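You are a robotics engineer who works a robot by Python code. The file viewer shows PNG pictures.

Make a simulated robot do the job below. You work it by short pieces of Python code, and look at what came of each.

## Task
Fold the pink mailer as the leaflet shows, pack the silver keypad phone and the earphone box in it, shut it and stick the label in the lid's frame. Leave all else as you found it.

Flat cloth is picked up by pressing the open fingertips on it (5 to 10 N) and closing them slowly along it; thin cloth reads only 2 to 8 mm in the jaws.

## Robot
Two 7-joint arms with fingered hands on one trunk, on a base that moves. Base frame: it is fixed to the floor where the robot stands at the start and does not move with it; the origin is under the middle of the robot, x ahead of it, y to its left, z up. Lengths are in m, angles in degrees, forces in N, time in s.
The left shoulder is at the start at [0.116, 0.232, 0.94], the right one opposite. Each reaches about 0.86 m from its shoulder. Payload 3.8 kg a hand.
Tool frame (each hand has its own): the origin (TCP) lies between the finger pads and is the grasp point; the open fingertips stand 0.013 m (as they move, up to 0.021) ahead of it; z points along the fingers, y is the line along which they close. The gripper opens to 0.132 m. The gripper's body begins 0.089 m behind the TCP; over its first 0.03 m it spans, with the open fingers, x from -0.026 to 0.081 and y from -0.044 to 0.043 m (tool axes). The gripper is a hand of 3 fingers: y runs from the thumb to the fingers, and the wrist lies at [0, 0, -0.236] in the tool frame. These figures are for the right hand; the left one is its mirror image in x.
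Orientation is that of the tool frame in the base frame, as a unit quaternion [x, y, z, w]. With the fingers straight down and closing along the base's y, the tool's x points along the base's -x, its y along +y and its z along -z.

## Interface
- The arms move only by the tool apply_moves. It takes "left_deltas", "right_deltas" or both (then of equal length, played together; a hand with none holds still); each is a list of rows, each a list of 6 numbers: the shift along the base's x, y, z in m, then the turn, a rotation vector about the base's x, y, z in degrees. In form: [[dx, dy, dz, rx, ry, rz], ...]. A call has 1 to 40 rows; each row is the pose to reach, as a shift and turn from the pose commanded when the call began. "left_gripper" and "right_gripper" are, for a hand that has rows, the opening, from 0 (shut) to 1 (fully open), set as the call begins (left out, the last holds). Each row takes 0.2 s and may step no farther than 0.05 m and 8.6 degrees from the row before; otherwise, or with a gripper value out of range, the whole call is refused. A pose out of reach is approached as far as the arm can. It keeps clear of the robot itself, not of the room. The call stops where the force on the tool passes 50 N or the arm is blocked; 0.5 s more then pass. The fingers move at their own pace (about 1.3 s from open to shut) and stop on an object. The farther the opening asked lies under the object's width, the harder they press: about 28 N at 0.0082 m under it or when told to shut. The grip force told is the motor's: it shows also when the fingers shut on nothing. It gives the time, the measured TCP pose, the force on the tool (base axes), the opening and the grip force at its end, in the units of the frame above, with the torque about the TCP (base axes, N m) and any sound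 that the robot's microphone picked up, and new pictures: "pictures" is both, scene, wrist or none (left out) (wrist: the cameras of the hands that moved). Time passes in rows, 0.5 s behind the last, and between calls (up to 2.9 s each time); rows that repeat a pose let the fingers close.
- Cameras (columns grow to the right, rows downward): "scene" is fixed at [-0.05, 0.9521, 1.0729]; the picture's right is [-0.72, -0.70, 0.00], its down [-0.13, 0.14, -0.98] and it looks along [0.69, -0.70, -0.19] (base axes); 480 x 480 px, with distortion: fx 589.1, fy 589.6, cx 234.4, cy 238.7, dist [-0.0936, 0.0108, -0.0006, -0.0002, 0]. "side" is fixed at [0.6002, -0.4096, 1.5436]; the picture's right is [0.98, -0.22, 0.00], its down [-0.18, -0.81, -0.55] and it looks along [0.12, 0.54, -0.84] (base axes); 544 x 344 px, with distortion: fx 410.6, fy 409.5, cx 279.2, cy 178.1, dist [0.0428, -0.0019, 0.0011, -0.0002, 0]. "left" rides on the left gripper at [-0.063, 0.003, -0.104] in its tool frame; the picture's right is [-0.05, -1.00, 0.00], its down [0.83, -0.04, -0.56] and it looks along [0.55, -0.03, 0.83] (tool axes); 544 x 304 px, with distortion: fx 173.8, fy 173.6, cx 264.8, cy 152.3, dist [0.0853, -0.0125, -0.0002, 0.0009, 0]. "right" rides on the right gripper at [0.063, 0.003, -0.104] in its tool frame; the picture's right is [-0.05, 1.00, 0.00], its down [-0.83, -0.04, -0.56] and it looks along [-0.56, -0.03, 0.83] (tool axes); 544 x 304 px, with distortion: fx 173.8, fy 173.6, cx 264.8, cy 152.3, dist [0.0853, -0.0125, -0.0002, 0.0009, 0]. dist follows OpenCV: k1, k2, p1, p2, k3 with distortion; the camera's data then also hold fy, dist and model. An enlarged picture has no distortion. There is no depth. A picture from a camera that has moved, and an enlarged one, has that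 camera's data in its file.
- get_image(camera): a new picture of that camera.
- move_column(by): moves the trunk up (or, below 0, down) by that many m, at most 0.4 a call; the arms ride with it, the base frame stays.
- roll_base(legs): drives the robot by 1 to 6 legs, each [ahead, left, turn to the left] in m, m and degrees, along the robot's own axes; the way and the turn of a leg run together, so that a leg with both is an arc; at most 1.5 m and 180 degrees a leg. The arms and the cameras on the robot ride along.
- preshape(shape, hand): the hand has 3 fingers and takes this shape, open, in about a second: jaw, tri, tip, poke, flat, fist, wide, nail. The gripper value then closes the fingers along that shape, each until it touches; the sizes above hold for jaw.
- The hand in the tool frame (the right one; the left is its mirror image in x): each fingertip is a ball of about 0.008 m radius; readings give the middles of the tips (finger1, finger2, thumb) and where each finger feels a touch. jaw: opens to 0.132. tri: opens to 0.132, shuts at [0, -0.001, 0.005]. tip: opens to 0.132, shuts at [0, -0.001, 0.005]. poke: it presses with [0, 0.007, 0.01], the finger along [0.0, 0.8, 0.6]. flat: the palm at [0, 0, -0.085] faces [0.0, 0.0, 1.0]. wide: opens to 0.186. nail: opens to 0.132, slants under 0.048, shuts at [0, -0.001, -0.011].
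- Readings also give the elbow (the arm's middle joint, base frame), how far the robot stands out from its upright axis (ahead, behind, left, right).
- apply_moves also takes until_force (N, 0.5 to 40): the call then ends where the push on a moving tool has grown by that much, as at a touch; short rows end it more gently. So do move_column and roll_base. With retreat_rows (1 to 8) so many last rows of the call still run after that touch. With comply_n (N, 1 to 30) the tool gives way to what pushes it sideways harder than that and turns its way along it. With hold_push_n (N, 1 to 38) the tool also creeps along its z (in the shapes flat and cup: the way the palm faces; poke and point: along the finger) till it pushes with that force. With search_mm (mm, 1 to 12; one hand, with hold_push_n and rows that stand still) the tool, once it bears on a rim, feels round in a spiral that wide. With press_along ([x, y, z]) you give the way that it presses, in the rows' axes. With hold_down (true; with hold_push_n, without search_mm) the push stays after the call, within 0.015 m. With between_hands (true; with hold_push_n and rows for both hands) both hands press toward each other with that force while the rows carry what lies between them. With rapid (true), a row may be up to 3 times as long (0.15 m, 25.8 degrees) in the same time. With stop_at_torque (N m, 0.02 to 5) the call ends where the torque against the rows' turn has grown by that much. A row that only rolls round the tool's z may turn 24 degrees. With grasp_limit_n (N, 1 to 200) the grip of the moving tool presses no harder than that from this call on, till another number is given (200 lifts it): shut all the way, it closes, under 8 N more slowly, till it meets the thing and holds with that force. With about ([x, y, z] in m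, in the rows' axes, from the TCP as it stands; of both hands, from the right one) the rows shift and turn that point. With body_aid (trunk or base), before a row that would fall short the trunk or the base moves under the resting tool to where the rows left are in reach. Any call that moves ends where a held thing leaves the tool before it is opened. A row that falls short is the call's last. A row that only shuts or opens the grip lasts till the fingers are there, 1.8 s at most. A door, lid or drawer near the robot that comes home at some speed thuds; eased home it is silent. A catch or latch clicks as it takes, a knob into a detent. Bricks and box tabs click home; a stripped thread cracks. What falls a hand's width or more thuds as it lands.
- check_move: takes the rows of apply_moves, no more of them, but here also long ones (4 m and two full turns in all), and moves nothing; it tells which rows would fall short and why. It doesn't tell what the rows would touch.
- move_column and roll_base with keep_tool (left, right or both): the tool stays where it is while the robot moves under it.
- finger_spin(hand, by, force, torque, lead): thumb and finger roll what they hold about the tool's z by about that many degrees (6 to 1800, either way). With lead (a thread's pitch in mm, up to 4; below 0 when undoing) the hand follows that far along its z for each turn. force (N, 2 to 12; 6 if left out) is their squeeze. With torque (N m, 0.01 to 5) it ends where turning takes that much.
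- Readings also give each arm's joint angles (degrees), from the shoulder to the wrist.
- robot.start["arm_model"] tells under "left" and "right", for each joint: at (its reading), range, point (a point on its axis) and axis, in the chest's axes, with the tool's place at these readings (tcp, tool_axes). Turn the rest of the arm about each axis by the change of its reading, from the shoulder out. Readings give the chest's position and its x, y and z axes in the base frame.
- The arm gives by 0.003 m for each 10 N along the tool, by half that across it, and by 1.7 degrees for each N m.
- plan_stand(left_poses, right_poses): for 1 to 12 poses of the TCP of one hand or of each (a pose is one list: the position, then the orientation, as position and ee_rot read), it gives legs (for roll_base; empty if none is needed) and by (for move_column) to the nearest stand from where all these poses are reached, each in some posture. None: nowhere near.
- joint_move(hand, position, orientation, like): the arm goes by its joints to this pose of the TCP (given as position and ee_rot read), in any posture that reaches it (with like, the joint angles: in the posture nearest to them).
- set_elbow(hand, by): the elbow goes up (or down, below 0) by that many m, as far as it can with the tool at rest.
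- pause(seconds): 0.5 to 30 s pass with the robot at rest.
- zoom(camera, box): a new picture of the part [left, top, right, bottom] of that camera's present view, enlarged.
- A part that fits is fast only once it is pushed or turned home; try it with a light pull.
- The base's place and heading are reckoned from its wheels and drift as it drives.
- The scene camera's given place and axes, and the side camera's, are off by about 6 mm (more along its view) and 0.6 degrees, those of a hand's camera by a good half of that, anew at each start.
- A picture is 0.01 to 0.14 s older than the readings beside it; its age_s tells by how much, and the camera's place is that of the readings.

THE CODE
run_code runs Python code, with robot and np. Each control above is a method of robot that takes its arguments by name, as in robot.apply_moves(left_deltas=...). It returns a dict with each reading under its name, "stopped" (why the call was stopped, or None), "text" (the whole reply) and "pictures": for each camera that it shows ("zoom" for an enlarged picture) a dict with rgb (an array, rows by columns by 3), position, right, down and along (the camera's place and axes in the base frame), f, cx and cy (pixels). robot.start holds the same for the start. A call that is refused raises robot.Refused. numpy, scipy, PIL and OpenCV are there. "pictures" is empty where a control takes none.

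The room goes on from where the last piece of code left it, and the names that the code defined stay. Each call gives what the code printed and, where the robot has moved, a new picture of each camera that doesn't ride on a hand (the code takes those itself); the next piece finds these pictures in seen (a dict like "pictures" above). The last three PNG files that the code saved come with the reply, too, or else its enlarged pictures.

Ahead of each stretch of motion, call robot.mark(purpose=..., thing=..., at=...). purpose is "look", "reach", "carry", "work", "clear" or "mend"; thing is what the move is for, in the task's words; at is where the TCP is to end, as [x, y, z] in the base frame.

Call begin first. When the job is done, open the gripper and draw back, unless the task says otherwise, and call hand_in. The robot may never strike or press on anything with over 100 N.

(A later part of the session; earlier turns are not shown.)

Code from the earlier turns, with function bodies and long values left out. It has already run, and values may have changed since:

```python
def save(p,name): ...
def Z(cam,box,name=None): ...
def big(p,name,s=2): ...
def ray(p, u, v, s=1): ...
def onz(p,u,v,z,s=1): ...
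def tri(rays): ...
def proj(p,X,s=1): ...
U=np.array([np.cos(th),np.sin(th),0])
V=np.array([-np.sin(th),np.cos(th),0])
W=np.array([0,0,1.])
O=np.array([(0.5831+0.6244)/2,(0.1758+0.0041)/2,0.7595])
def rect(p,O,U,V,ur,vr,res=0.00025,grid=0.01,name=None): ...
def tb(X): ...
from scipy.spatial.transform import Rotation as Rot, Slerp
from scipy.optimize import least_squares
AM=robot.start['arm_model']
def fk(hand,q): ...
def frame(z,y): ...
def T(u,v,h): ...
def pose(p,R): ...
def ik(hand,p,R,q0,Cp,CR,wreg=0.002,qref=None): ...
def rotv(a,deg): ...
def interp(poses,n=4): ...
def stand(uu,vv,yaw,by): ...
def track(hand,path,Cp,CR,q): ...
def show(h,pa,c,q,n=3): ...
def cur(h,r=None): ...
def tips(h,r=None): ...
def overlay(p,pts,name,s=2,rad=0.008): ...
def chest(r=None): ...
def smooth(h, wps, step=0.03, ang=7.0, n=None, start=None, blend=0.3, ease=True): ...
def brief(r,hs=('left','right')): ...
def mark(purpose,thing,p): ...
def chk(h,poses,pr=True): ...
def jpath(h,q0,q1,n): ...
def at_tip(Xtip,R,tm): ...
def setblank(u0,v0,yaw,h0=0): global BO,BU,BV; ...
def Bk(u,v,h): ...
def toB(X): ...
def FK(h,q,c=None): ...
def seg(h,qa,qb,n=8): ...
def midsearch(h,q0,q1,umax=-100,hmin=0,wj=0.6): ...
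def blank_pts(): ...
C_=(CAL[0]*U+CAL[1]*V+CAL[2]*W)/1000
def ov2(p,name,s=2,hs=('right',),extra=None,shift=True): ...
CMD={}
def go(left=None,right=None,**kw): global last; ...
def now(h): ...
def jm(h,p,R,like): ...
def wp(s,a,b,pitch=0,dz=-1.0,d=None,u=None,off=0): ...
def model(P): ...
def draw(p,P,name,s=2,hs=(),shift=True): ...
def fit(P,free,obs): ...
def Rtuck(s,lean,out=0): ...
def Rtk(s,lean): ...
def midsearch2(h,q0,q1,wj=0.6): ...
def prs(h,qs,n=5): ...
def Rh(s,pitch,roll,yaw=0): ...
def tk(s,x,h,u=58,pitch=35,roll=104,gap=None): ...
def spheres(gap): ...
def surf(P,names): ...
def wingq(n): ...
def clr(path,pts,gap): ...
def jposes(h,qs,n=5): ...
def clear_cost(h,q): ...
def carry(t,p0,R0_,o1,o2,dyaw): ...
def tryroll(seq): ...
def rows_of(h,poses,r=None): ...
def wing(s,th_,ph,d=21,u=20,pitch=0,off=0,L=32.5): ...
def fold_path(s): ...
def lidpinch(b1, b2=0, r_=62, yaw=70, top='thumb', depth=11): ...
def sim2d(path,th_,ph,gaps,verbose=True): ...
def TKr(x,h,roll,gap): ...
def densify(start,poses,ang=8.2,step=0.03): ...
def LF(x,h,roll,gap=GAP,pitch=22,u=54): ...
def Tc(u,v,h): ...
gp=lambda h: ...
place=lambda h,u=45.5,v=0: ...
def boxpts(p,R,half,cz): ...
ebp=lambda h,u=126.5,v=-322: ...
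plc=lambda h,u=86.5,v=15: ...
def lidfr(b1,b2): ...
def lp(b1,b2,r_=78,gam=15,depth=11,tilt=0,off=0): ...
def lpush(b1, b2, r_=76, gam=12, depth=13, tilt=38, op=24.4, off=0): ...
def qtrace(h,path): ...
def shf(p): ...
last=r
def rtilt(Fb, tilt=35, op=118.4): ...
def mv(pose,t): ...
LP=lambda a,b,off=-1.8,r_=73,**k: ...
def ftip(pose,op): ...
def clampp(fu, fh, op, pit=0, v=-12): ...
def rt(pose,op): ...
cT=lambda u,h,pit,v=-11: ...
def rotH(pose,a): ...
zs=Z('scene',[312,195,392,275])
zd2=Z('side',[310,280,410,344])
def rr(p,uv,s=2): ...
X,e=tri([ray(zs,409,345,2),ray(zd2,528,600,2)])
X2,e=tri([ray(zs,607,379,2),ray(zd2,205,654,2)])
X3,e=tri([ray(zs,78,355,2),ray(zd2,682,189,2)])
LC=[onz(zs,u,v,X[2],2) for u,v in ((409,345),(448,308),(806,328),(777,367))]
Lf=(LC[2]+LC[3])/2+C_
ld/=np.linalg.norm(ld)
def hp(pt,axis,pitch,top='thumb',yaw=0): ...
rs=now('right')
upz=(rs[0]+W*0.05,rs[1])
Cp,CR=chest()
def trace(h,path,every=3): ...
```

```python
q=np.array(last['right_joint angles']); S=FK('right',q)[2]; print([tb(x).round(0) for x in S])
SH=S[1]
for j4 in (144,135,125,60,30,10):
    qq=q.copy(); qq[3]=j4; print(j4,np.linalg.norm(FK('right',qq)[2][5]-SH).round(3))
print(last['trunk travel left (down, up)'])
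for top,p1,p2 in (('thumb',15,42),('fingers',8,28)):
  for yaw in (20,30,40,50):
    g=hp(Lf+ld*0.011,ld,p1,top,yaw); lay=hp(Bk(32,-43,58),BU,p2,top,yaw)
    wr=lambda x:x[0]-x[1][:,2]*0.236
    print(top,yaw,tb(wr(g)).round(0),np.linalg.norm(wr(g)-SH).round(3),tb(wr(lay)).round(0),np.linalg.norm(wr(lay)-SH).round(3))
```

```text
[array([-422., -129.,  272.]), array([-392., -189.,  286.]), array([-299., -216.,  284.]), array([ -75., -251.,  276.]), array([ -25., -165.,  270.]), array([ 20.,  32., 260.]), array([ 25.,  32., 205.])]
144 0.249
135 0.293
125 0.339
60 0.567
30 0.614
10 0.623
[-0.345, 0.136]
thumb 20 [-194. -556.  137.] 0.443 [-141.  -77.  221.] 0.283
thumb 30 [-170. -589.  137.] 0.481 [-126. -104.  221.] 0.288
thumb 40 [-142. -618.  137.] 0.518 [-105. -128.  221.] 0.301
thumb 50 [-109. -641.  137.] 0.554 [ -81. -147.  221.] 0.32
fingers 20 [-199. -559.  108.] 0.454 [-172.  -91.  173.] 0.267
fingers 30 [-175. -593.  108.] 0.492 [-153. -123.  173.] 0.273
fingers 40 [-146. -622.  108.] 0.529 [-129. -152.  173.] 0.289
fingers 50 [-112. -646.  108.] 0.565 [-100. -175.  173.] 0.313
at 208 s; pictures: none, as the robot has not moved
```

```python
def rpath(R0,R1,t,alt=False):
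    rv=Rot.from_matrix(R1@R0.T).as_rotvec(); a=np.linalg.norm(rv)
    if alt: rv=rv/a*(a-2*np.pi)
    return Rot.from_rotvec(rv*t).as_matrix()@R0
res={}
for top,p1,dl,yaws in (('thumb',20,22,(0,10,20)),('thumb',28,20,(0,10,20)),('fingers',10,20,(0,15,30,40))):
  for yaw in yaws:
   for alt in ((False,True) if top=='fingers' else (False,)):
    g=hp(Lf+ld*0.010,ld,p1,top,yaw); pre=(g[0]-g[1][:,2]*0.05,g[1])
    lay0=hp(Bk(30,-43,58),BU,p1,top,yaw); lay=(lay0[0],rotv(BV,dl)@lay0[1])
    wp=[upz,(Tc(50,-120,120),rpath(rs[1],g[1],0.25,alt)),(Tc(30,-280,140),rpath(rs[1],g[1],0.55,alt)),(Tc(-30,-400,125),rpath(rs[1],g[1],0.85,alt)),pre,g,(g[0]-ld*0.015+W*0.03,g[1]),(Tc(60,-250,125),rpath(g[1],lay[1],0.5)),(Tc(50,-100,105),lay[1]),lay]
    t=chk('right',wp,pr=False); print(top,p1,yaw,alt,round(np.degrees(Rot.from_matrix(g[1]@rs[1].T).magnitude())),t[:170])
    res[(top,p1,yaw,alt)]=wp
```

```text
thumb 20 0 False 64 every row is in reach
thumb 20 10 False 66 every row is in reach
thumb 20 20 False 68 right hand would fall short: row 4, 5, 6, 7, 8 (row 4: joint 7 at its end (1 is at the shoulder); short by 0.084 m and 13.0 degrees; another posture of the arm reaches th
thumb 28 0 False 56 every row is in reach
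thumb 28 10 False 58 right hand would fall short: row 4, 5, 6, 7 (row 4: joint 7 at its end (1 is at the shoulder); short by 0.032 m and 4.0 degrees; another posture of the arm reaches the la
thumb 28 20 False 61 right hand would fall short: row 4, 5, 6, 7, 8 (row 4: joint 7 at its end (1 is at the shoulder); short by 0.083 m and 11.0 degrees; another posture of the arm reaches th
fingers 10 0 False 177 every row is in reach
fingers 10 0 True 177 right hand would fall short: row 4, 5, 6, 7, 8, 9, 10 (row 4: joint 3, 4 at its end (1 is at the shoulder); short by 0.12 m and 49.0 degrees; another posture of the arm r
fingers 10 15 False 166 every row is in reach
fingers 10 15 True 166 right hand would fall short: row 3, 4, 5, 6, 7, 8, 9, 10 (row 3: joint 3, 4 at its end (1 is at the shoulder); short by 0.012 m and 5.0 degrees; another posture of the ar
fingers 10 30 False 155 every row is in reach
fingers 10 30 True 155 right hand would fall short: row 3, 4, 5, 6, 7, 8, 9, 10 (row 3: joint 4 at its end (1 is at the shoulder); short by 0.048 m and 18.0 degrees; another posture of the arm 
fingers 10 40 False 148 every row is in reach
fingers 10 40 True 148 right hand would fall short: row 3, 4, 5, 6, 7, 8, 9, 10 (row 3: joint 4 at its end (1 is at the shoulder); short by 0.07 m and 27.0 degrees; another posture of the arm r
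at 208 s; pictures: scene, side
```

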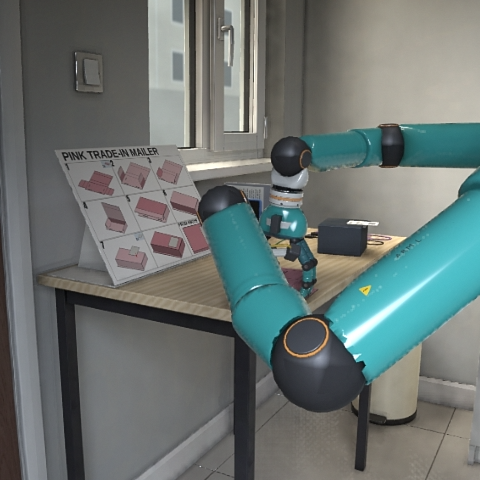

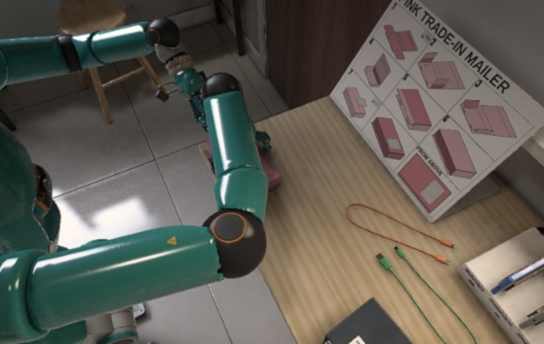

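```python
for key in [('fingers',10,15,False),('fingers',10,30,False),('fingers',10,40,False),('thumb',20,0,False)]:
    print(key); wp=res[key]; q=np.array(last['right_joint angles'],float); a=rs
    for w_ in wp:
        for p,R in densify(a,[w_],ang=5,step=0.015):
            q,e1,e2=ik('right',p,R,q,Cp,CR,wreg=0.004)
        a=w_; print('  ',tb(p).round(0),q.round(0),round(e1,1),'elbow',tb(FK('right',q)[2][3]).round(0))
print(tb(np.array(last['right_elbow'])))
```

```text
('fingers', 10, 15, False)
   [43. 34. 77.] [ 124.   44.  -84.   94.   94.  -82. -108.] 0.0 elbow [ -78. -251.  339.]
   [  48. -121.  120.] [  98.   78.  -56.  105.  106.  -72. -103.] 0.0 elbow [-183. -436.  299.]
   [  28. -281.  140.] [ 31.  72.  20. 102. 113. -74. -93.] 0.0 elbow [-335. -495.  170.]
   [ -32. -401.  125.] [ 10.  46.  50. 107. 111. -70. -69.] 0.0 elbow [-461. -442.   63.]
   [ -42. -463.   84.] [  9.  34.  55. 105. 105. -65. -57.] 0.0 elbow [-482. -397.   24.]
   [   3. -442.   75.] [ 15.  35.  49. 104.  99. -61. -55.] 0.0 elbow [-451. -396.   17.]
   [ -12. -445.  105.] [ 12.  37.  52. 107. 101. -62. -51.] 0.0 elbow [-462. -407.   28.]
   [  58. -251.  125.] [ 11.  80.  12. 131.  37. -27.  46.] 0.0 elbow [-390. -514.  208.]
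   [  47. -101.  105.] [ 51.  61. -22. 140.  26. -71.  55.] 0.0 elbow [-254. -437.  116.]
   [14. -2. 61.] [ 45.  24. -28. 139.   1. -84.  35.] 0.0 elbow [-285. -281.  -17.]
('fingers', 10, 30, False)
   [43. 34. 77.] [ 124.   44.  -84.   94.   94.  -82. -108.] 0.0 elbow [ -78. -251.  339.]
   [  48. -121.  120.] [ 101.   76.  -59.  101.  109.  -76. -107.] 0.0 elbow [-172. -426.  303.]
   [  28. -281.  140.] [  40.   77.   10.   93.  120.  -82. -100.] 0.0 elbow [-305. -493.  194.]
   [ -32. -401.  125.] [ 14.  54.  45.  94. 121. -81. -78.] 0.0 elbow [-427. -468.   94.]
   [ -34. -475.   84.] [ 14.  45.  52.  86. 117. -79. -70.] 0.0 elbow [-439. -440.   57.]
   [   4. -443.   75.] [ 19.  44.  47.  88. 112. -75. -68.] 0.0 elbow [-415. -429.   44.]
   [ -11. -446.  105.] [ 17.  45.  50.  92. 114. -75. -63.] 0.0 elbow [-427. -437.   53.]
   [  58. -251.  125.] [ 21.  57.  21. 120.  87. -46. -18.] 0.0 elbow [-385. -466.   91.]
   [  47. -101.  105.] [ 42.  64. -11. 134.  48. -50.  35.] 0.0 elbow [-290. -459.  122.]
   [15. -3. 61.] [ 45.  41. -25. 137.  24. -64.  37.] 0.0 elbow [-276. -367.   28.]
('fingers', 10, 40, False)
   [43. 34. 77.] [ 124.   44.  -84.   94.   94.  -82. -108.] 0.0 elbow [ -78. -251.  339.]
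   [  48. -121.  120.] [ 103.   75.  -61.   99.  110.  -79. -110.] 0.0 elbow [-165. -419.  306.]
   [  28. -281.  140.] [  48.   79.    1.   88.  124.  -86. -104.] 0.0 elbow [-285. -490.  211.]
   [ -32. -401.  125.] [ 17.  61.  40.  86. 127. -88. -84.] 0.0 elbow [-401. -483.  118.]
   [ -28. -481.   84.] [ 19.  54.  45.  71. 124. -89. -78.] 0.0 elbow [-402. -465.   88.]
   [   4. -444.   75.] [ 23.  51.  42.  76. 119. -84. -75.] 0.0 elbow [-387. -451.   70.]
   [ -11. -446.  105.] [ 20.  52.  45.  80. 121. -84. -71.] 0.0 elbow [-400. -458.   78.]
   [  58. -251.  125.] [ 28.  52.  24. 111.  99. -60. -33.] 0.0 elbow [-359. -445.   68.]
   [  47. -101.  105.] [ 40.  65.  -8. 127.  69. -43.  14.] 0.0 elbow [-299. -464.  124.]
   [15. -4. 61.] [ 43.  46. -20. 132.  42. -53.  25.] 0.0 elbow [-284. -389.   41.]
('thumb', 20, 0, False)
   [43. 34. 77.] [ 124.   44.  -84.   94.   94.  -82. -108.] 0.0 elbow [ -78. -251.  339.]
   [  48. -121.  120.] [ 117.   75.  -76.  120.   81.  -77. -112.] 0.0 elbow [-161. -407.  350.]
   [  28. -281.  140.] [   4.  105.   29.  130.   71.  -54. -128.] 0.0 elbow [-347. -504.  346.]
   [ -32. -401.  125.] [ -44.   77.   58.  131.   57.  -20. -147.] 0.0 elbow [-517. -507.  309.]
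   [ -44. -449.   93.] [-41.  71.  44. 122. -24.   1. -77.] 0.0 elbow [-542. -501.  280.]
   [   3. -441.   76.] [-30.  79.  34. 117. -28.  -4. -72.] 0.0 elbow [-491. -515.  269.]
   [ -12. -444.  106.] [-40.  78.  45. 120. -20.  -2. -77.] 0.0 elbow [-508. -510.  294.]
   [  58. -251.  125.] [-16. 116.  30. 134.  20. -42. -82.] 0.0 elbow [-315. -482.  383.]
   [  47. -101.  105.] [-40. 145.  65. 130.  43. -62. -75.] 0.0 elbow [-189. -375.  403.]
   [14. -1. 62.] [-66. 147.  88. 133.  33. -65. -79.] 38.7 elbow [-172. -384.  323.]
[ -74.7864 -253.7259  274.6   ]
at 208 s; pictures: none, as the robot has not moved
```

```python
YAW=25; P1=12
g=hp(Lf+ld*0.010,ld,P1,'fingers',YAW); zh=rotv(W,YAW)@ld
pre=(g[0]-zh*0.032,g[1])
rs=cur('right'); CMD['right']=rs
up=[(rs[0]+W*x/1000,rs[1]) for x in (0.5,3,11,25,42)]
wp=[(Tc(52,-80,112),rpath(rs[1],g[1],0.17)),(Tc(30,-260,140),rpath(rs[1],g[1],0.53)),(Tc(-32,-405,118),rpath(rs[1],g[1],0.87)),(g[0]-zh*0.06+W*0.006,g[1]),pre]
tr=smooth('right',wp,start=up[-1],step=0.04,ang=7.6,blend=0.5)
print(len(tr)); t=chk('right',up+tr+[g])
def hpts(op,s=1):
    o=op/2000; L=[]
    for x in (-0.022,0.022): L+=[(x,o+0.008,0.015),(x,o+0.038,-0.012),(x,min(o+0.055,0.084),-0.05)]
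    for x in (-0.011,0.011): L+=[(x,-o-0.01,0.015),(x,-o-0.033,-0.015),(x,-min(o+0.055,0.084),-0.05)]
    for x in (-0.047,0.0,0.085):
        for y in ((-0.045,0.045) if x==0 else (-0.018,0.018)):
            for z in (-0.089,-0.125): L.append((s*x,y,z))
    return np.array(L)
def boxd(X,o,ax,half):
    d=np.abs((X-o)@np.column_stack([ax,np.cross(W,ax),W]))-np.array(half); return np.linalg.norm(np.maximum(d,0),axis=-1).min()*1000
DB=(Tc(82,-428,37),ld,(0.058,0.065,0.037)); LB=(Lf+ld*0.038,ld,(0.038,0.027,0.001)); MB=(Bk(53,0,17),BU,(0.054,0.09,0.018))
for i,(p,R) in enumerate(tr):
    X=p+hpts(max(26,110-20*i))@R.T; print(i,tb(p).round(0),'disp %.0f label %.0f mailer %.0f low %.0f'%(boxd(X,*DB),boxd(X,*LB),boxd(X,*MB),(X[:,2].min()-O[2])*1000))
```

```text
23
every row is in reach
0 [44. 18. 75.] disp 304 label 343 mailer 17 low 53
1 [ 46. -14.  87.] disp 269 label 305 mailer 29 low 66
2 [ 48. -46.  99.] disp 235 label 270 mailer 43 low 79
3 [ 48. -76. 109.] disp 206 label 239 mailer 63 low 89
4 [  46. -102.  115.] disp 181 label 213 mailer 77 low 95
5 [  44. -127.  119.] disp 158 label 189 mailer 94 low 98
6 [  41. -151.  123.] disp 138 label 168 mailer 112 low 100
7 [  38. -174.  127.] disp 119 label 148 mailer 133 low 102
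8 [  35. -198.  130.] disp 105 label 131 mailer 155 low 105
9 [  32. -222.  134.] disp 88 label 116 mailer 178 low 107
10 [  28. -245.  136.] disp 69 label 95 mailer 198 low 109
11 [  23. -267.  137.] disp 53 label 75 mailer 216 low 108
12 [  16. -288.  136.] disp 41 label 56 mailer 233 low 107
13 [   7. -309.  133.] disp 34 label 39 mailer 250 low 103
14 [  -2. -329.  130.] disp 30 label 24 mailer 267 low 96
15 [ -10. -349.  127.] disp 29 label 23 mailer 285 low 87
16 [ -19. -370.  124.] disp 30 label 20 mailer 303 low 79
17 [ -27. -390.  120.] disp 33 label 23 mailer 323 low 71
18 [ -35. -412.  114.] disp 39 label 18 mailer 343 low 62
19 [ -40. -437.  102.] disp 46 label 20 mailer 366 low 48
20 [ -44. -463.   88.] disp 53 label 31 mailer 391 low 33
21 [ -34. -469.   78.] disp 40 label 23 mailer 395 low 22
22 [ -23. -461.   75.] disp 29 label 17 mailer 386 low 19
at 208 s; pictures: scene, side
```

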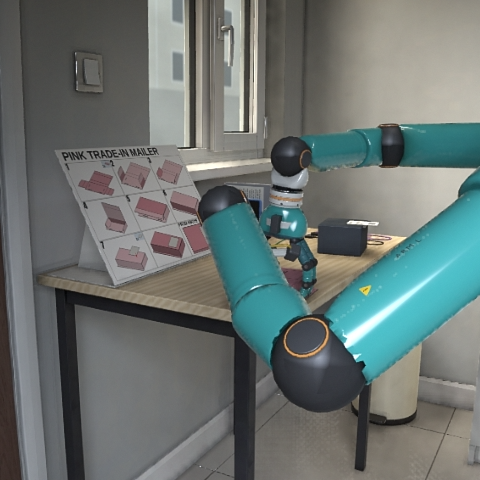

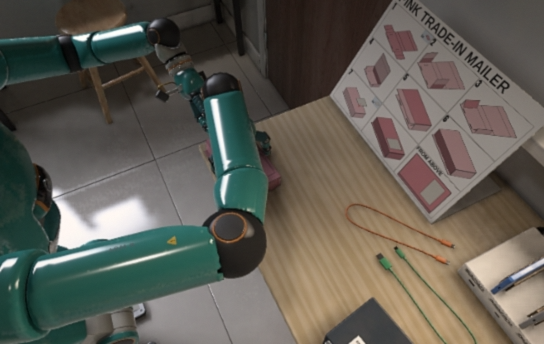

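```python
wp[2]=(Tc(-42,-405,122),wp[2][1])
tr=smooth('right',wp,start=up[-1],step=0.04,ang=7.6,blend=0.5)
t=chk('right',up+tr+[g])
if 'every' in t:
    mark('clear','pink mailer',up[-1][0])
    r=go(right=up,right_gripper=0.85)
    mark('reach','label',g[0])
    r=go(right=tr,right_gripper=0.17,pictures='wrist')
    pr=r['pictures']['right']
    im=overlay(pr,[c+C_ for c in LC],'r.png',2)
    zs=Z('scene',[335,190,415,270]); overlay(zs,[x-C_ for x in tips('right')],'c.png',2)
    print([tb(x).round(1) for x in tips('right')])
    zd=Z('side',[190,110,290,215]); big(zd,'a.png',2)
```

```text
every row is in reach
t 210.2 stopped: None
left uvh [ 12.6 133.9  45.1] F(uvw) [ 0.1 -0.4 -0.2] tq [0.02, -0.01, -0.03] w 0.0266 g 0.2 q [55.7, 50.6, -15.9, 110.9, 88.0, -73.0, -31.2]
right uvh [42.5 34.2 68.8] F(uvw) [-0.2  0.6 -0.4] tq [-0.01, 0.0, 0.03] w 0.1114 g 0.1 q [115.4, 42.1, -74.2, 93.3, 86.4, -88.1, -108.4]
  > right joints allow a turn about the tool's z of: [280.0, -60.0]
t 215.8 stopped: None
left uvh [ 11.1 135.3  46.2] F(uvw) [ 0.6 -0.1  0. ] tq [-0.01, 0.0, 0.03] w 0.0266 g 0.1 q [56.1, 50.7, -15.7, 111.2, 88.1, -73.1, -30.8]
right uvh [ -21.3 -462.1   72.8] F(uvw) [-0.1 -0.2 -0.5] tq [0.02, 0.01, -0.01] w 0.0234 g 0.0 q [-0.9, 55.8, 37.9, 92.2, 133.4, -55.0, -76.6]
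  > right joints allow a turn about the tool's z of: [270.0, -110.0]
[array([ -21.3, -447.5,   90.9]), array([  -7.7, -467.1,   90.3]), array([ -22.2, -461.7,   52.5])]
at 216 s; pictures: scene, side, r.png, c.png, a.png
```

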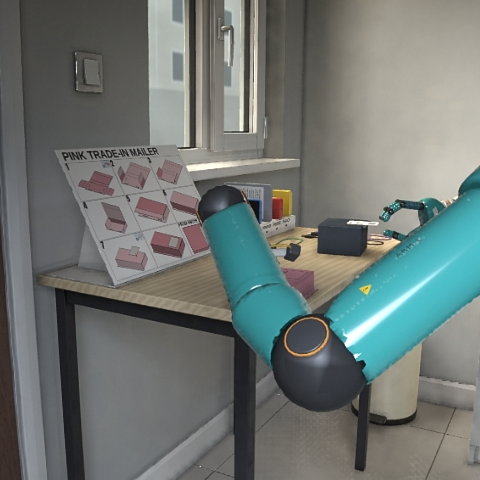

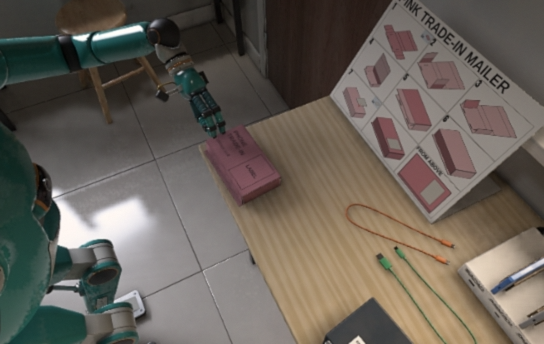

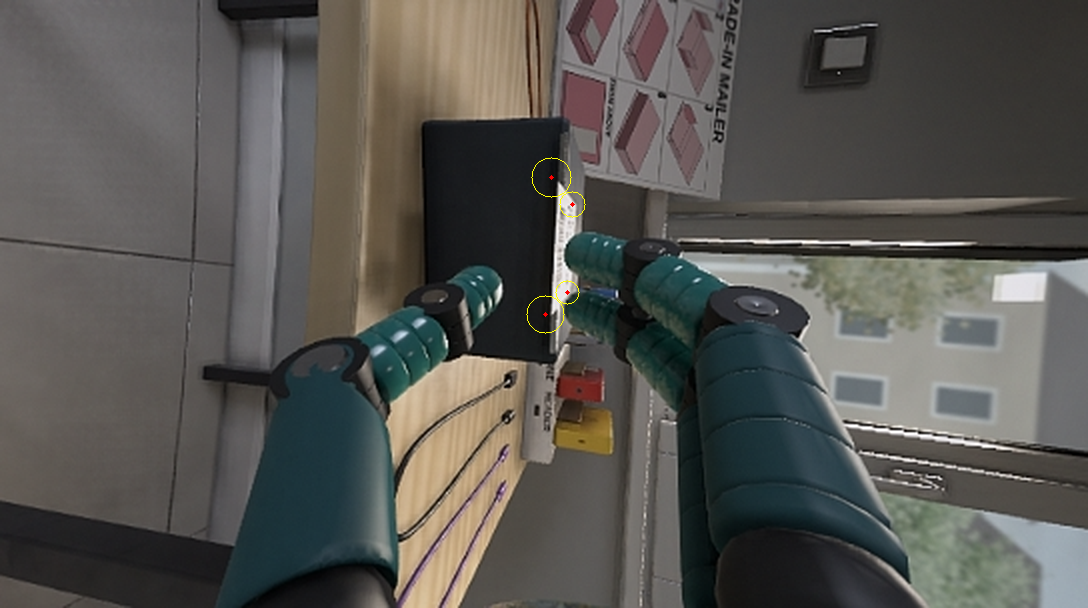

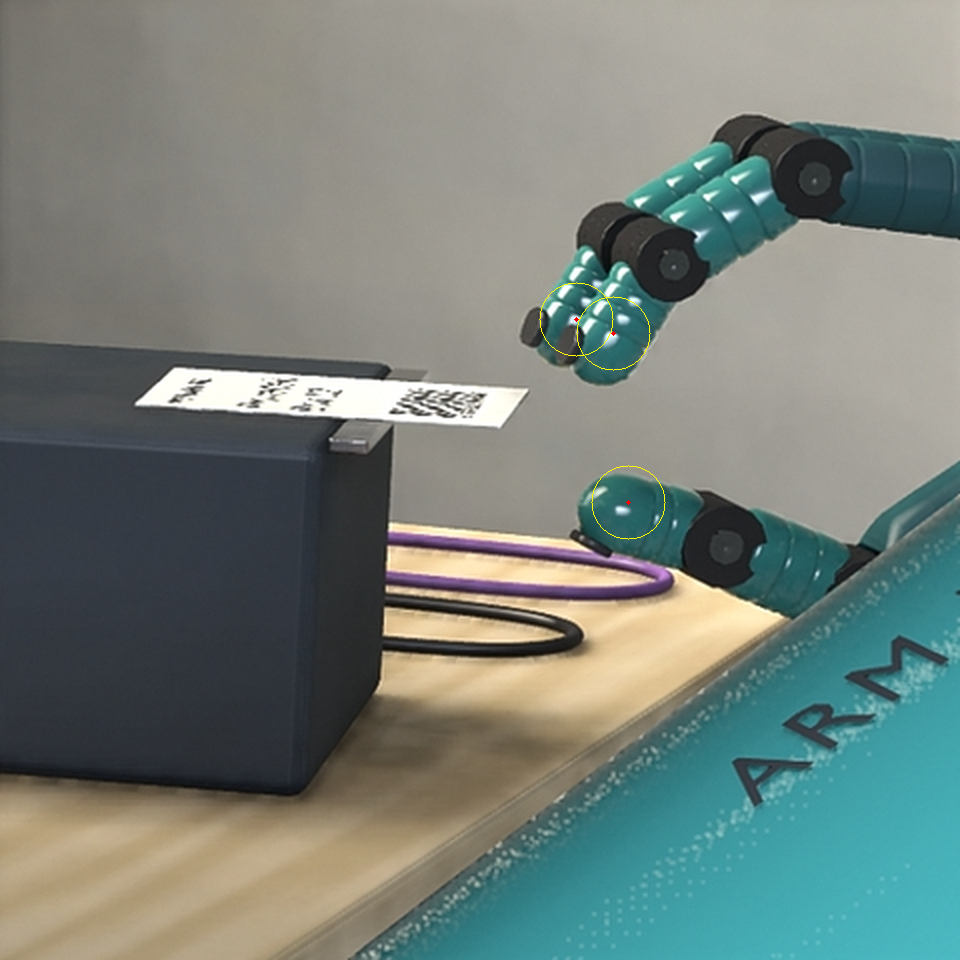

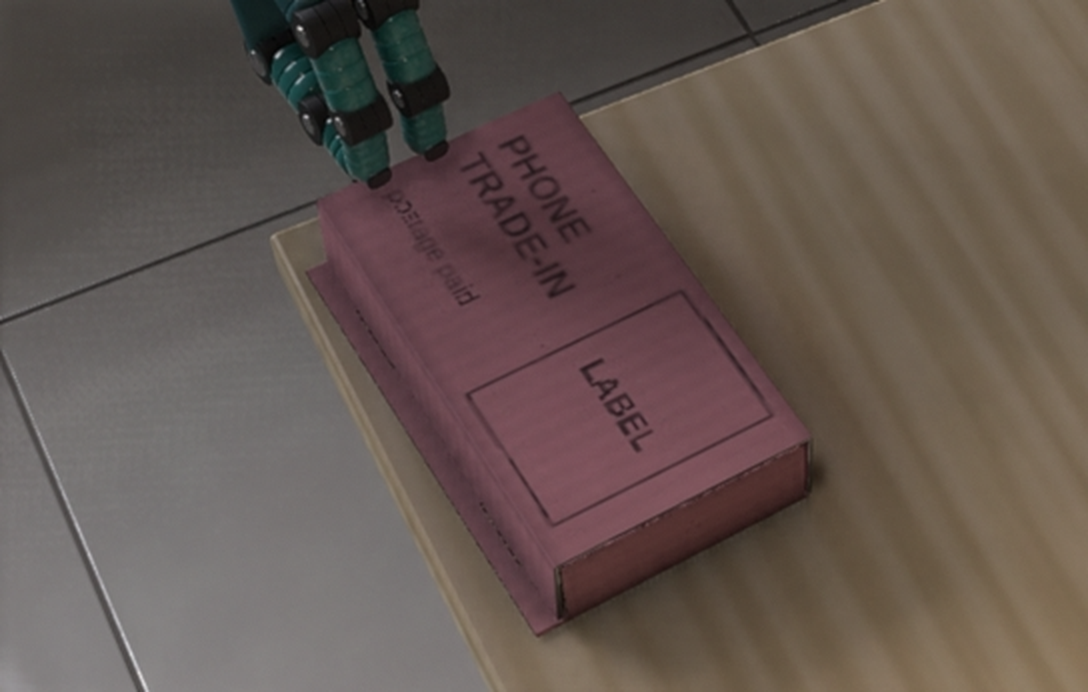

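```python
zr=Z('right',[235,80,335,170]); overlay(zr,[c+C_ for c in LC],'r.png',2)
zl_=Z('scene',[340,205,400,245]); big(zl_,'c.png',2)
print([tb(x).round(1) for x in tips('right')], tb(now('right')[0]))
```

```text
[array([ -21.3, -447.5,   90.9]), array([  -7.7, -467.1,   90.3]), array([ -22.2, -461.7,   52.5])] [ -22.9634 -461.1416   75.2427]
at 216 s; pictures: r.png, c.png
```

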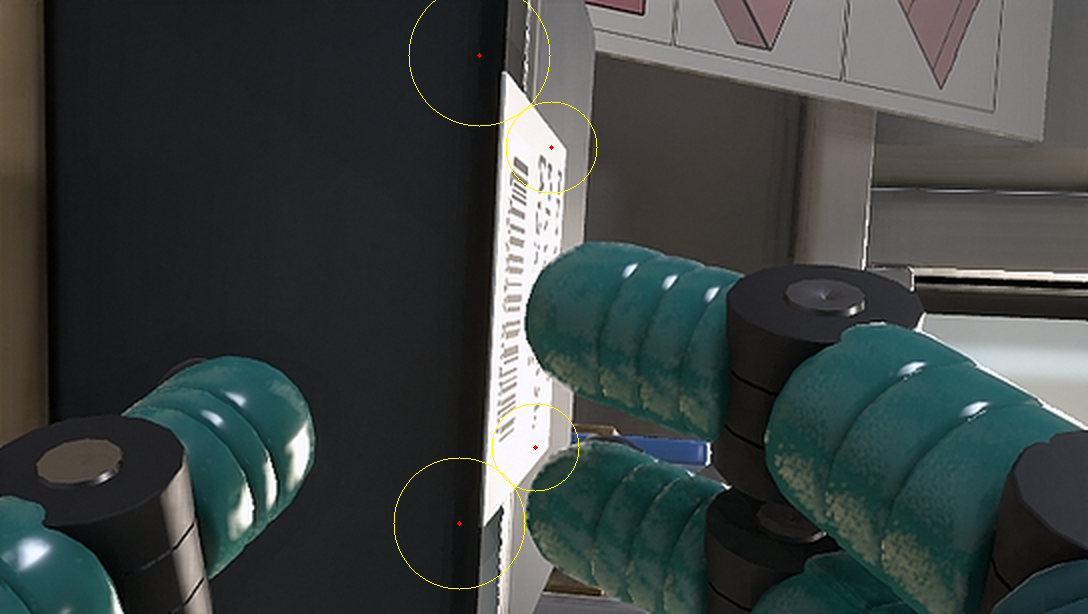

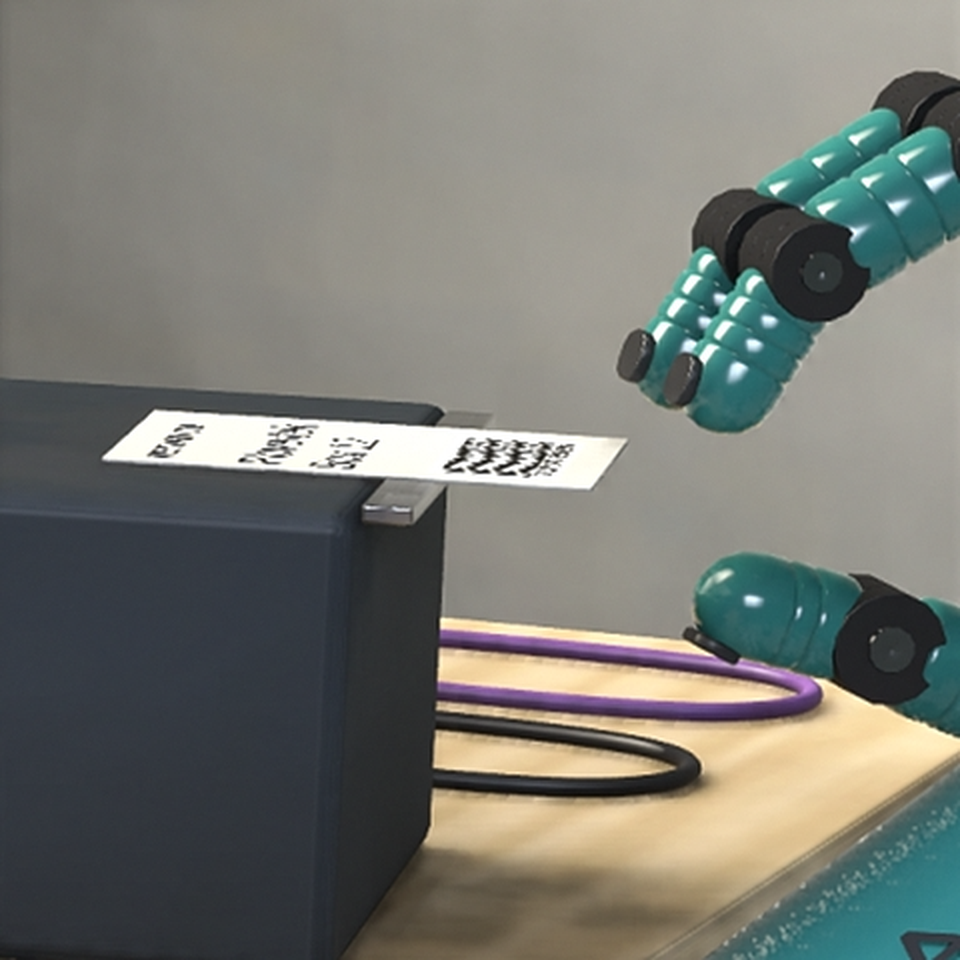

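```python
tp=tips('right'); offs=[]
for X,uv in ((tp[2],(738,598)),(tp[0],(733,387))):
    o,d=ray(zl_,*uv,2); offs.append(X-(o+d*((X-o)@d)))
print([np.round([x@U*1000,x@V*1000,x[2]*1000],1) for x in offs]); off=np.mean(offs,0)
zc=dict(zl_); zc['position']=np.array(zl_['position'])+off
Q={}
for k,a,b in (('FL',(591,490),(504,72)),('FR',(629,437),(484,527)),('BL',(102,461),(566,150))):
    Q[k],e=tri([ray(zc,*a,2),ray(zr,*b,2)]); print(k,tb(Q[k]).round(1),np.round(np.array(e)*1000,1))
print(np.linalg.norm(Q['FL']-Q['FR']),np.linalg.norm(Q['FL']-Q['BL']), tb((Q['FL']+Q['FR'])/2), tb(Lf))
```

```text
[array([-5.6, -2.3,  3.5]), array([-3.2, -1.8,  5.7])]
FL [  -9.5 -418.2   77. ] [0.5 0.5]
FR [  -0.  -468.3   77.3] [0.3 0.3]
BL [  65.3 -404.3   76.9] [0.3 0.3]
0.05100170000199307 0.0761035773924058 [  -4.7563 -443.2073   77.1344] [  -2.7747 -441.9476   74.2656]
at 216 s; pictures: none, as the robot has not moved
```

```python
Lf2=(Q['FL']+Q['FR'])/2; err=cur('right')[0]-now('right')[0]
g=hp(Lf2+ld*0.010-err+W*0.0003,ld,P1,'fingers',YAW)
path=smooth('right',[g],start=now('right'),step=0.011)
mark('reach','label',g[0])
r=go(right=path)
print([tb(x).round(1) for x in tips('right')])
zl_=Z('scene',[340,205,400,245]); big(zl_,'b.png',2)
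tp=tips('right'); dep=[(x-Lf2)@ld*1000 for x in tp]; print('depths',dep)
if not r['stopped'] and 7.5<dep[2]<14 and np.linalg.norm(r['right_wrist_force'])<3:
    r=go(right=[g]*2,right_gripper=0.0,grasp_limit_n=14,pictures='wrist')
    print([tb(x).round(1) for x in tips('right')])
    zl_=Z('scene',[340,205,400,245]); big(zl_,'c.png',2)
    zr=Z('right',[225,80,335,190]); big(zr,'r.png',2)
```

```text
t 217.0 stopped: None
left uvh [ 11.  135.2  46.1] F(uvw) [0.1 0.4 0. ] tq [0.02, -0.02, -0.02] w 0.0266 g 0.1 q [56.1, 50.7, -15.7, 111.2, 88.1, -73.1, -30.8]
right uvh [   1.2 -441.8   78.3] F(uvw) [-1.  -0.4  1.1] tq [-0.02, -0.01, 0.0] w 0.0234 g 0.0 q [1.0, 57.9, 34.8, 94.5, 132.5, -50.3, -73.9]
  > right joints allow a turn about the tool's z of: [260.0, -110.0]
[array([   1.2, -427.2,   96.4]), array([  14.8, -446.7,   95.8]), array([   0.3, -441.3,   58. ])]
depths [np.float64(8.576822665627809), np.float64(18.7168803502655), np.float64(5.32655617415368)]
at 217 s; pictures: scene, side, b.png
```

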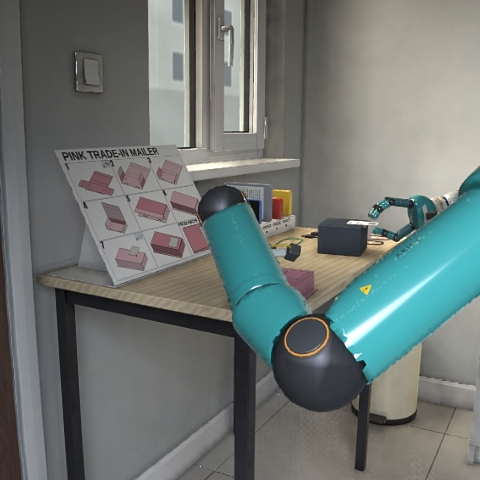

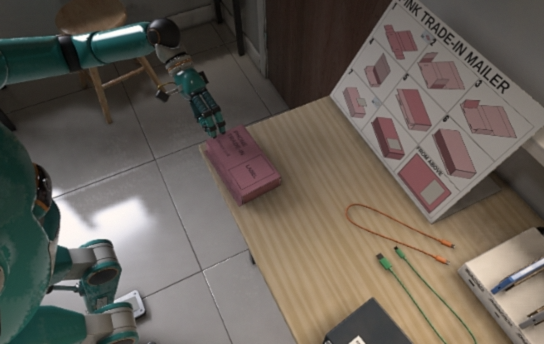

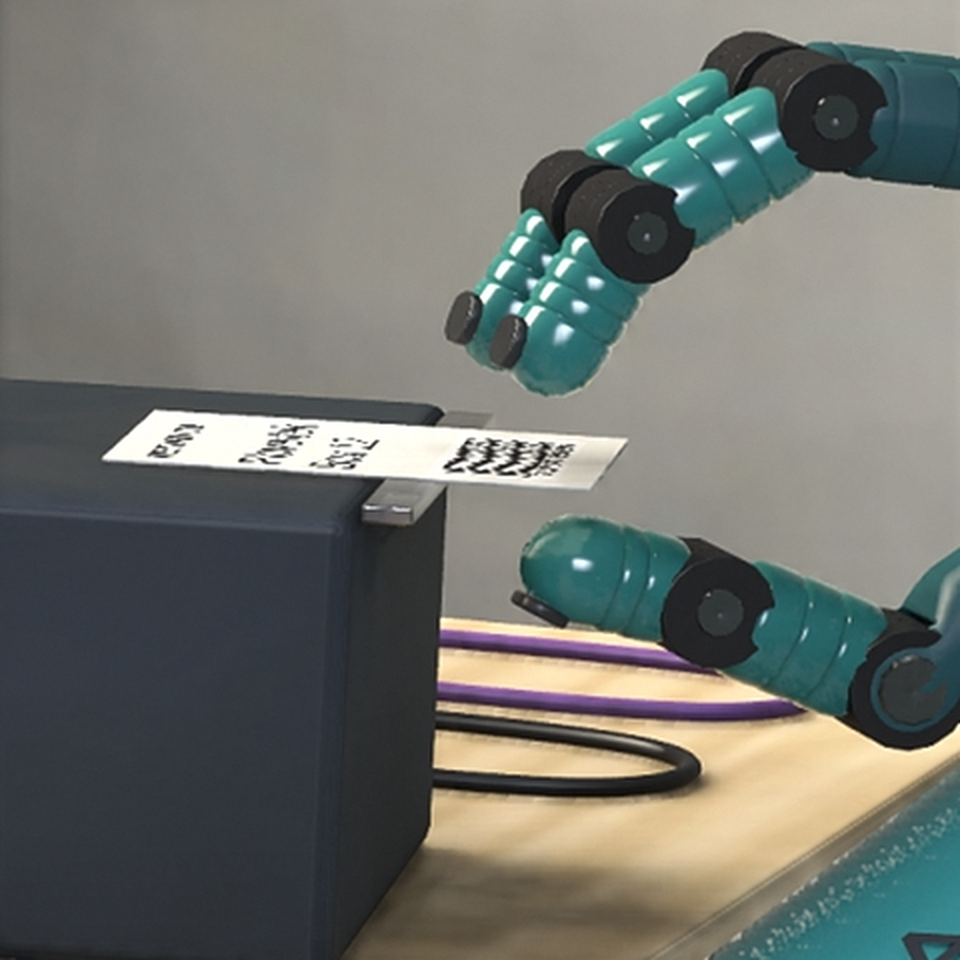

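```python
mark('reach','label',g[0])
r=go(right=[g]*2,right_gripper=0.0,grasp_limit_n=12,pictures='wrist')
print([tb(x).round(1) for x in tips('right')])
zl_=Z('scene',[340,205,400,245]); big(zl_,'c.png',2)
zr=Z('right',[225,80,335,190]); big(zr,'r.png',2)
```

```text
t 218.8 stopped: None
left uvh [ 11.  135.3  46.1] F(uvw) [-0.  -0.2  0.1] tq [-0.01, 0.01, 0.0] w 0.0266 g 0.0 q [56.1, 50.7, -15.7, 111.2, 88.1, -73.1, -30.8]
right uvh [   1.2 -442.1   78.6] F(uvw) [-0.  -0.1  0.3] tq [0.08, 0.0, -0.04] w 0.0 g 11.8 q [1.0, 57.8, 34.9, 94.5, 132.5, -50.4, -74.0]
  > left_mean force: [-0.11, 0.06, 0.04]
  > right_mean force: [0.21, -0.13, 0.13]
  > right_touch: [[0.0118, -0.0001, 0.0044], [-0.012, 0.0001, 0.006], [0.0001, -0.001, 0.0019]]
  > right joints allow a turn about the tool's z of: [260.0, -110.0]
[array([  -1.7, -429.1,   83.1]), array([  12.6, -449. ,   83.6]), array([   2.1, -440.8,   71.5])]
at 219 s; pictures: scene, side, c.png, r.png
```

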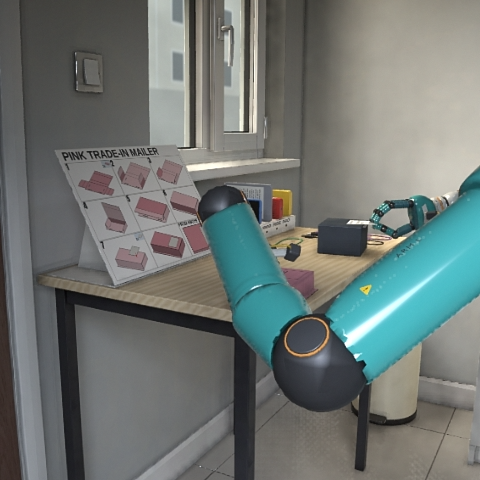

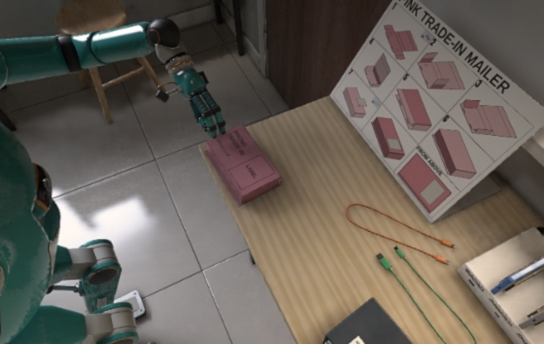

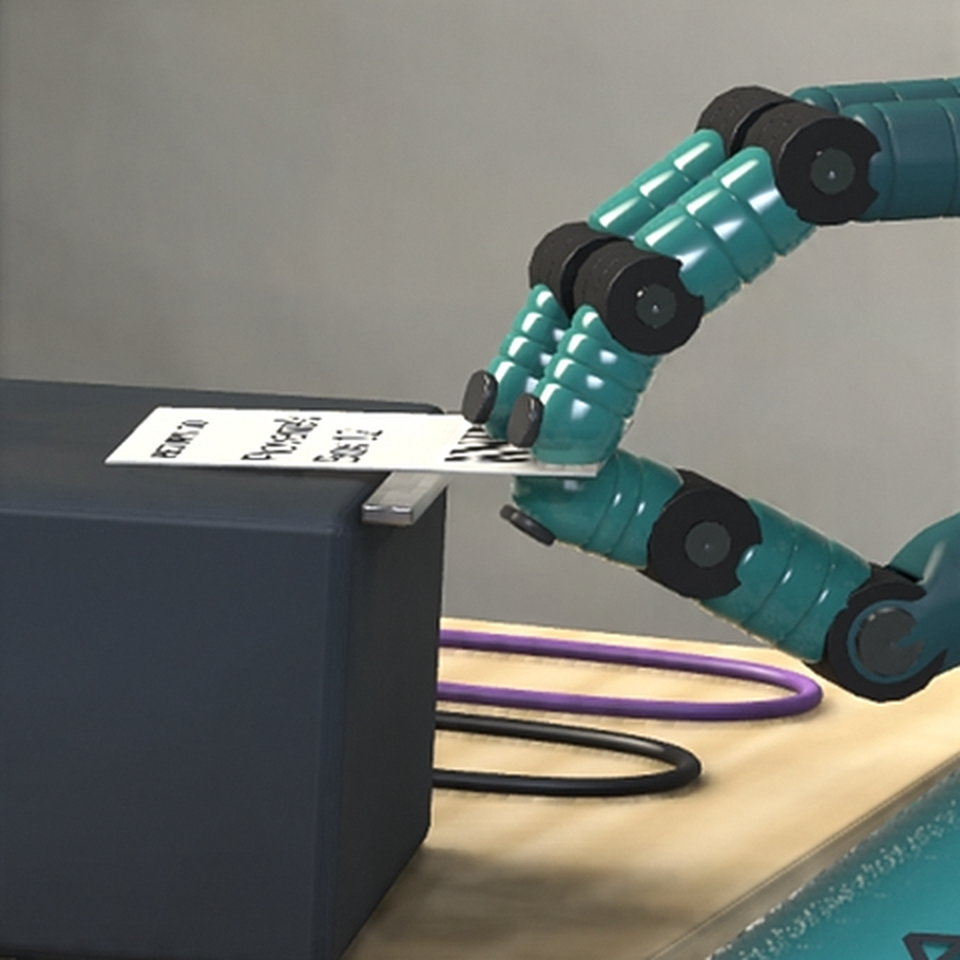

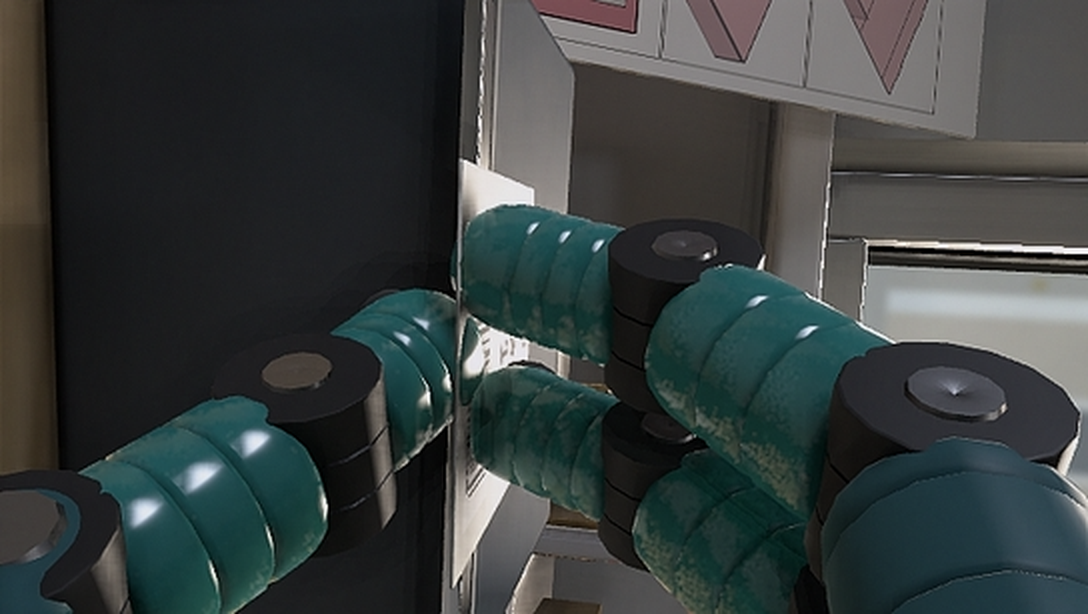

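```python
s0=now('right')
peel=[(s0[0]-ld*a/1000+W*b/1000+V*c/1000,s0[1]) for a,b,c in ((1,2,0),(3,6,0),(6,13,0),(8,21,1),(9,30,3))]
mark('work','label',peel[-1][0])
r=go(right=peel,until_force=8,pictures='wrist')
zl_=Z('scene',[335,190,405,245]); big(zl_,'c.png',2)
zr=Z('right',[225,80,335,190]); big(zr,'r.png',2)
print([tb(x).round(1) for x in tips('right')])
```

```text
t 220.6 stopped: None
left uvh [ 11.  135.3  46.1] F(uvw) [-0.  -1.   0.2] tq [-0.04, 0.03, -0.01] w 0.0266 g 0.1 q [56.1, 50.7, -15.7, 111.2, 88.1, -73.1, -30.8]
right uvh [  -8.9 -441.9  111.4] F(uvw) [ 0.7 -0.2  0.3] tq [0.03, 0.02, 0.02] w 0.0 g 11.8 q [-2.5, 59.3, 39.6, 98.1, 132.7, -50.3, -69.8]
  > right_touch: [[0.0119, -0.0002, 0.0038], [-0.0108, -0.0002, 0.0047], [0.0003, -0.0008, 0.0033]]
  > right joints allow a turn about the tool's z of: [260.0, -110.0]
[array([ -11.8, -429. ,  115.9]), array([   2.1, -448.8,  117.1]), array([  -8.1, -440.6,  104.3])]
at 221 s; pictures: scene, side, c.png, r.png
```

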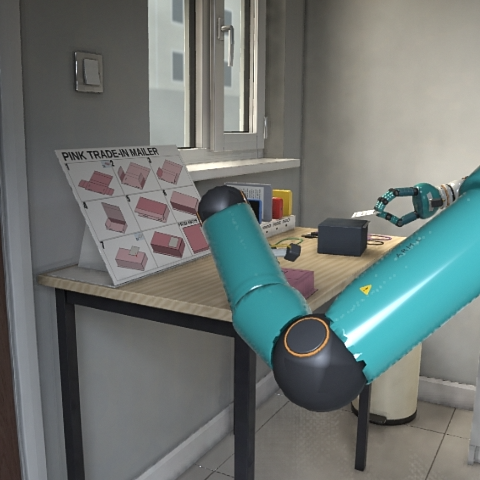

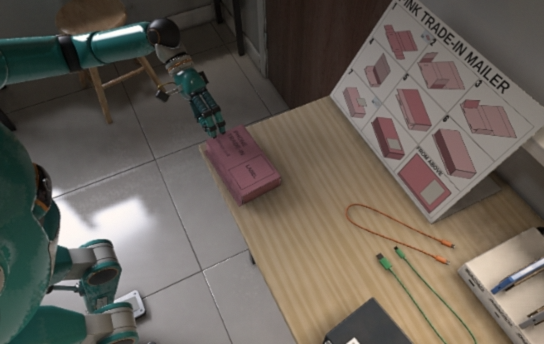

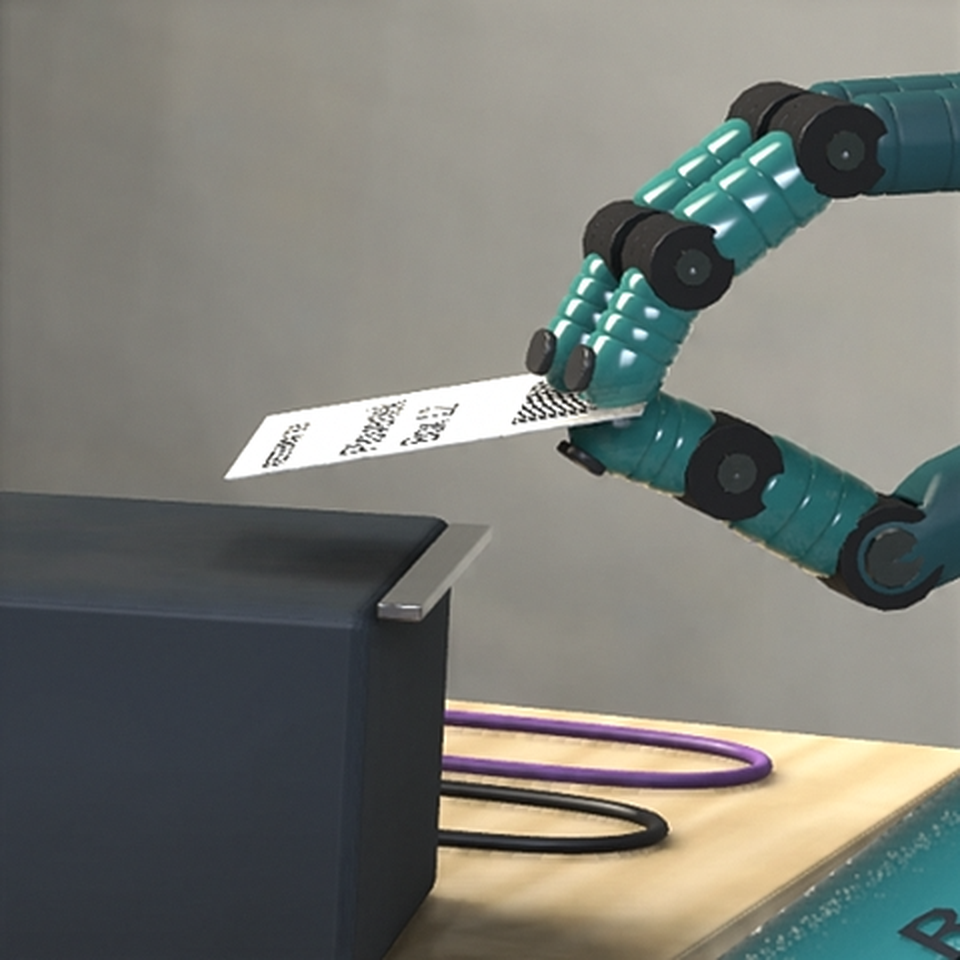

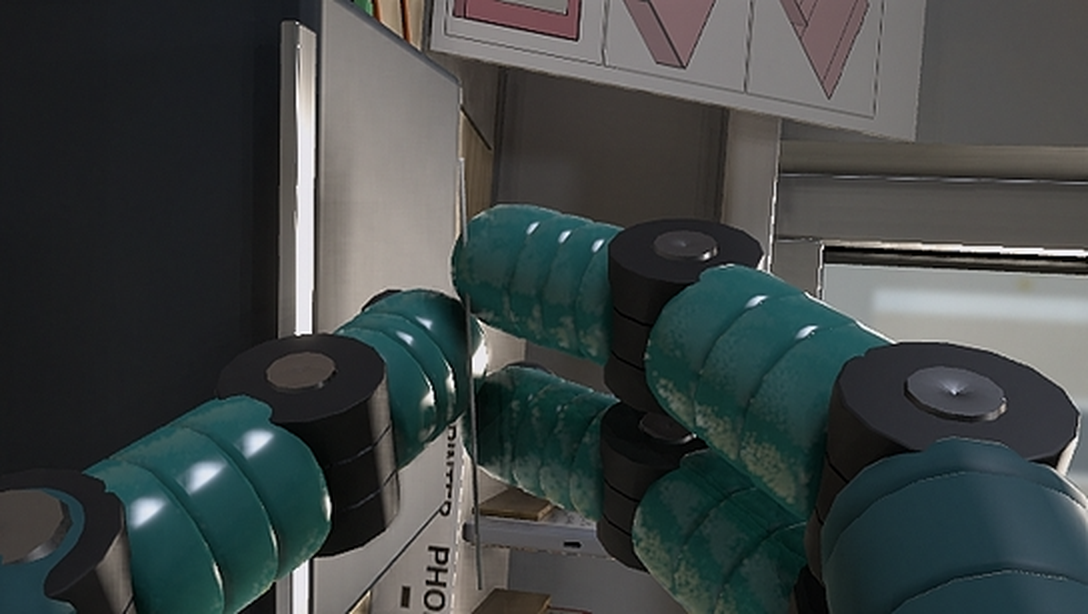

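```python
pT,RT=cur('right')
zc=dict(zl_); zc['position']=np.array(zl_['position'])+off
LW,LLn=0.051,0.076
def lcorn(x):  # label corners in the tool frame: BL,BR,FR,FL
    Rl=Rot.from_rotvec(x[3:]).as_matrix(); a=Rl@np.array([0,0,1.]); w=Rl@np.array([1.,0,0])
    f=np.array(x[:3]); return [f+a*LLn+w*LW/2,f+a*LLn-w*LW/2,f-w*LW/2,f+w*LW/2]
def resid(x):
    C=[pT+RT@c for c in lcorn(x)]; out=[]
    for p,k,uv in ((zc,0,(224,478)),(zc,1,(266,416)),(zc,3,(643,413)),(zr,3,(461,157)),(zr,2,(480,590))):
        out+=list((proj(p,C[k],2)-np.array(uv))/(p['f']*2)*np.linalg.norm(C[k]-p['position'])*1000)
    for k in (0,1):
        uv=proj(zr,C[k],2); out.append((uv[0]-(461+(uv[1]-157)*19/433))/(zr['f']*2)*np.linalg.norm(C[k]-zr['position'])*1000)
    uv=proj(zc,C[2],2); out.append((uv[1]-(416-(uv[0]-266)*43/265))/(zc['f']*2)*1300)
    return np.array(out)
s=least_squares(resid,[0.004,0,-0.004,0,np.radians(-25),0]); xl=s.x
print(xl[:3]*1000,np.degrees(xl[3:]),s.fun.round(1))
print([tb(pT+RT@c).round(1) for c in lcorn(xl)])
zd=Z('side',[205,140,295,210]); big(zd,'a.png',2)
```

```text
[ 0.7238 -0.5091 -6.7942] [  0.9127 -23.5721  -0.1275] [ 0.3 -0.2 -0.  -0.1 -0.3 -0.5 -0.5  0.1 -0.3 -0.3 -0.2  0.  -0.2]
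[array([  53.1, -406.8,   93.9]), array([  63.2, -456.6,   98.3]), array([  -9.8, -470. ,  114.6]), array([ -20. , -420.3,  110.1])]
at 221 s; pictures: a.png
```

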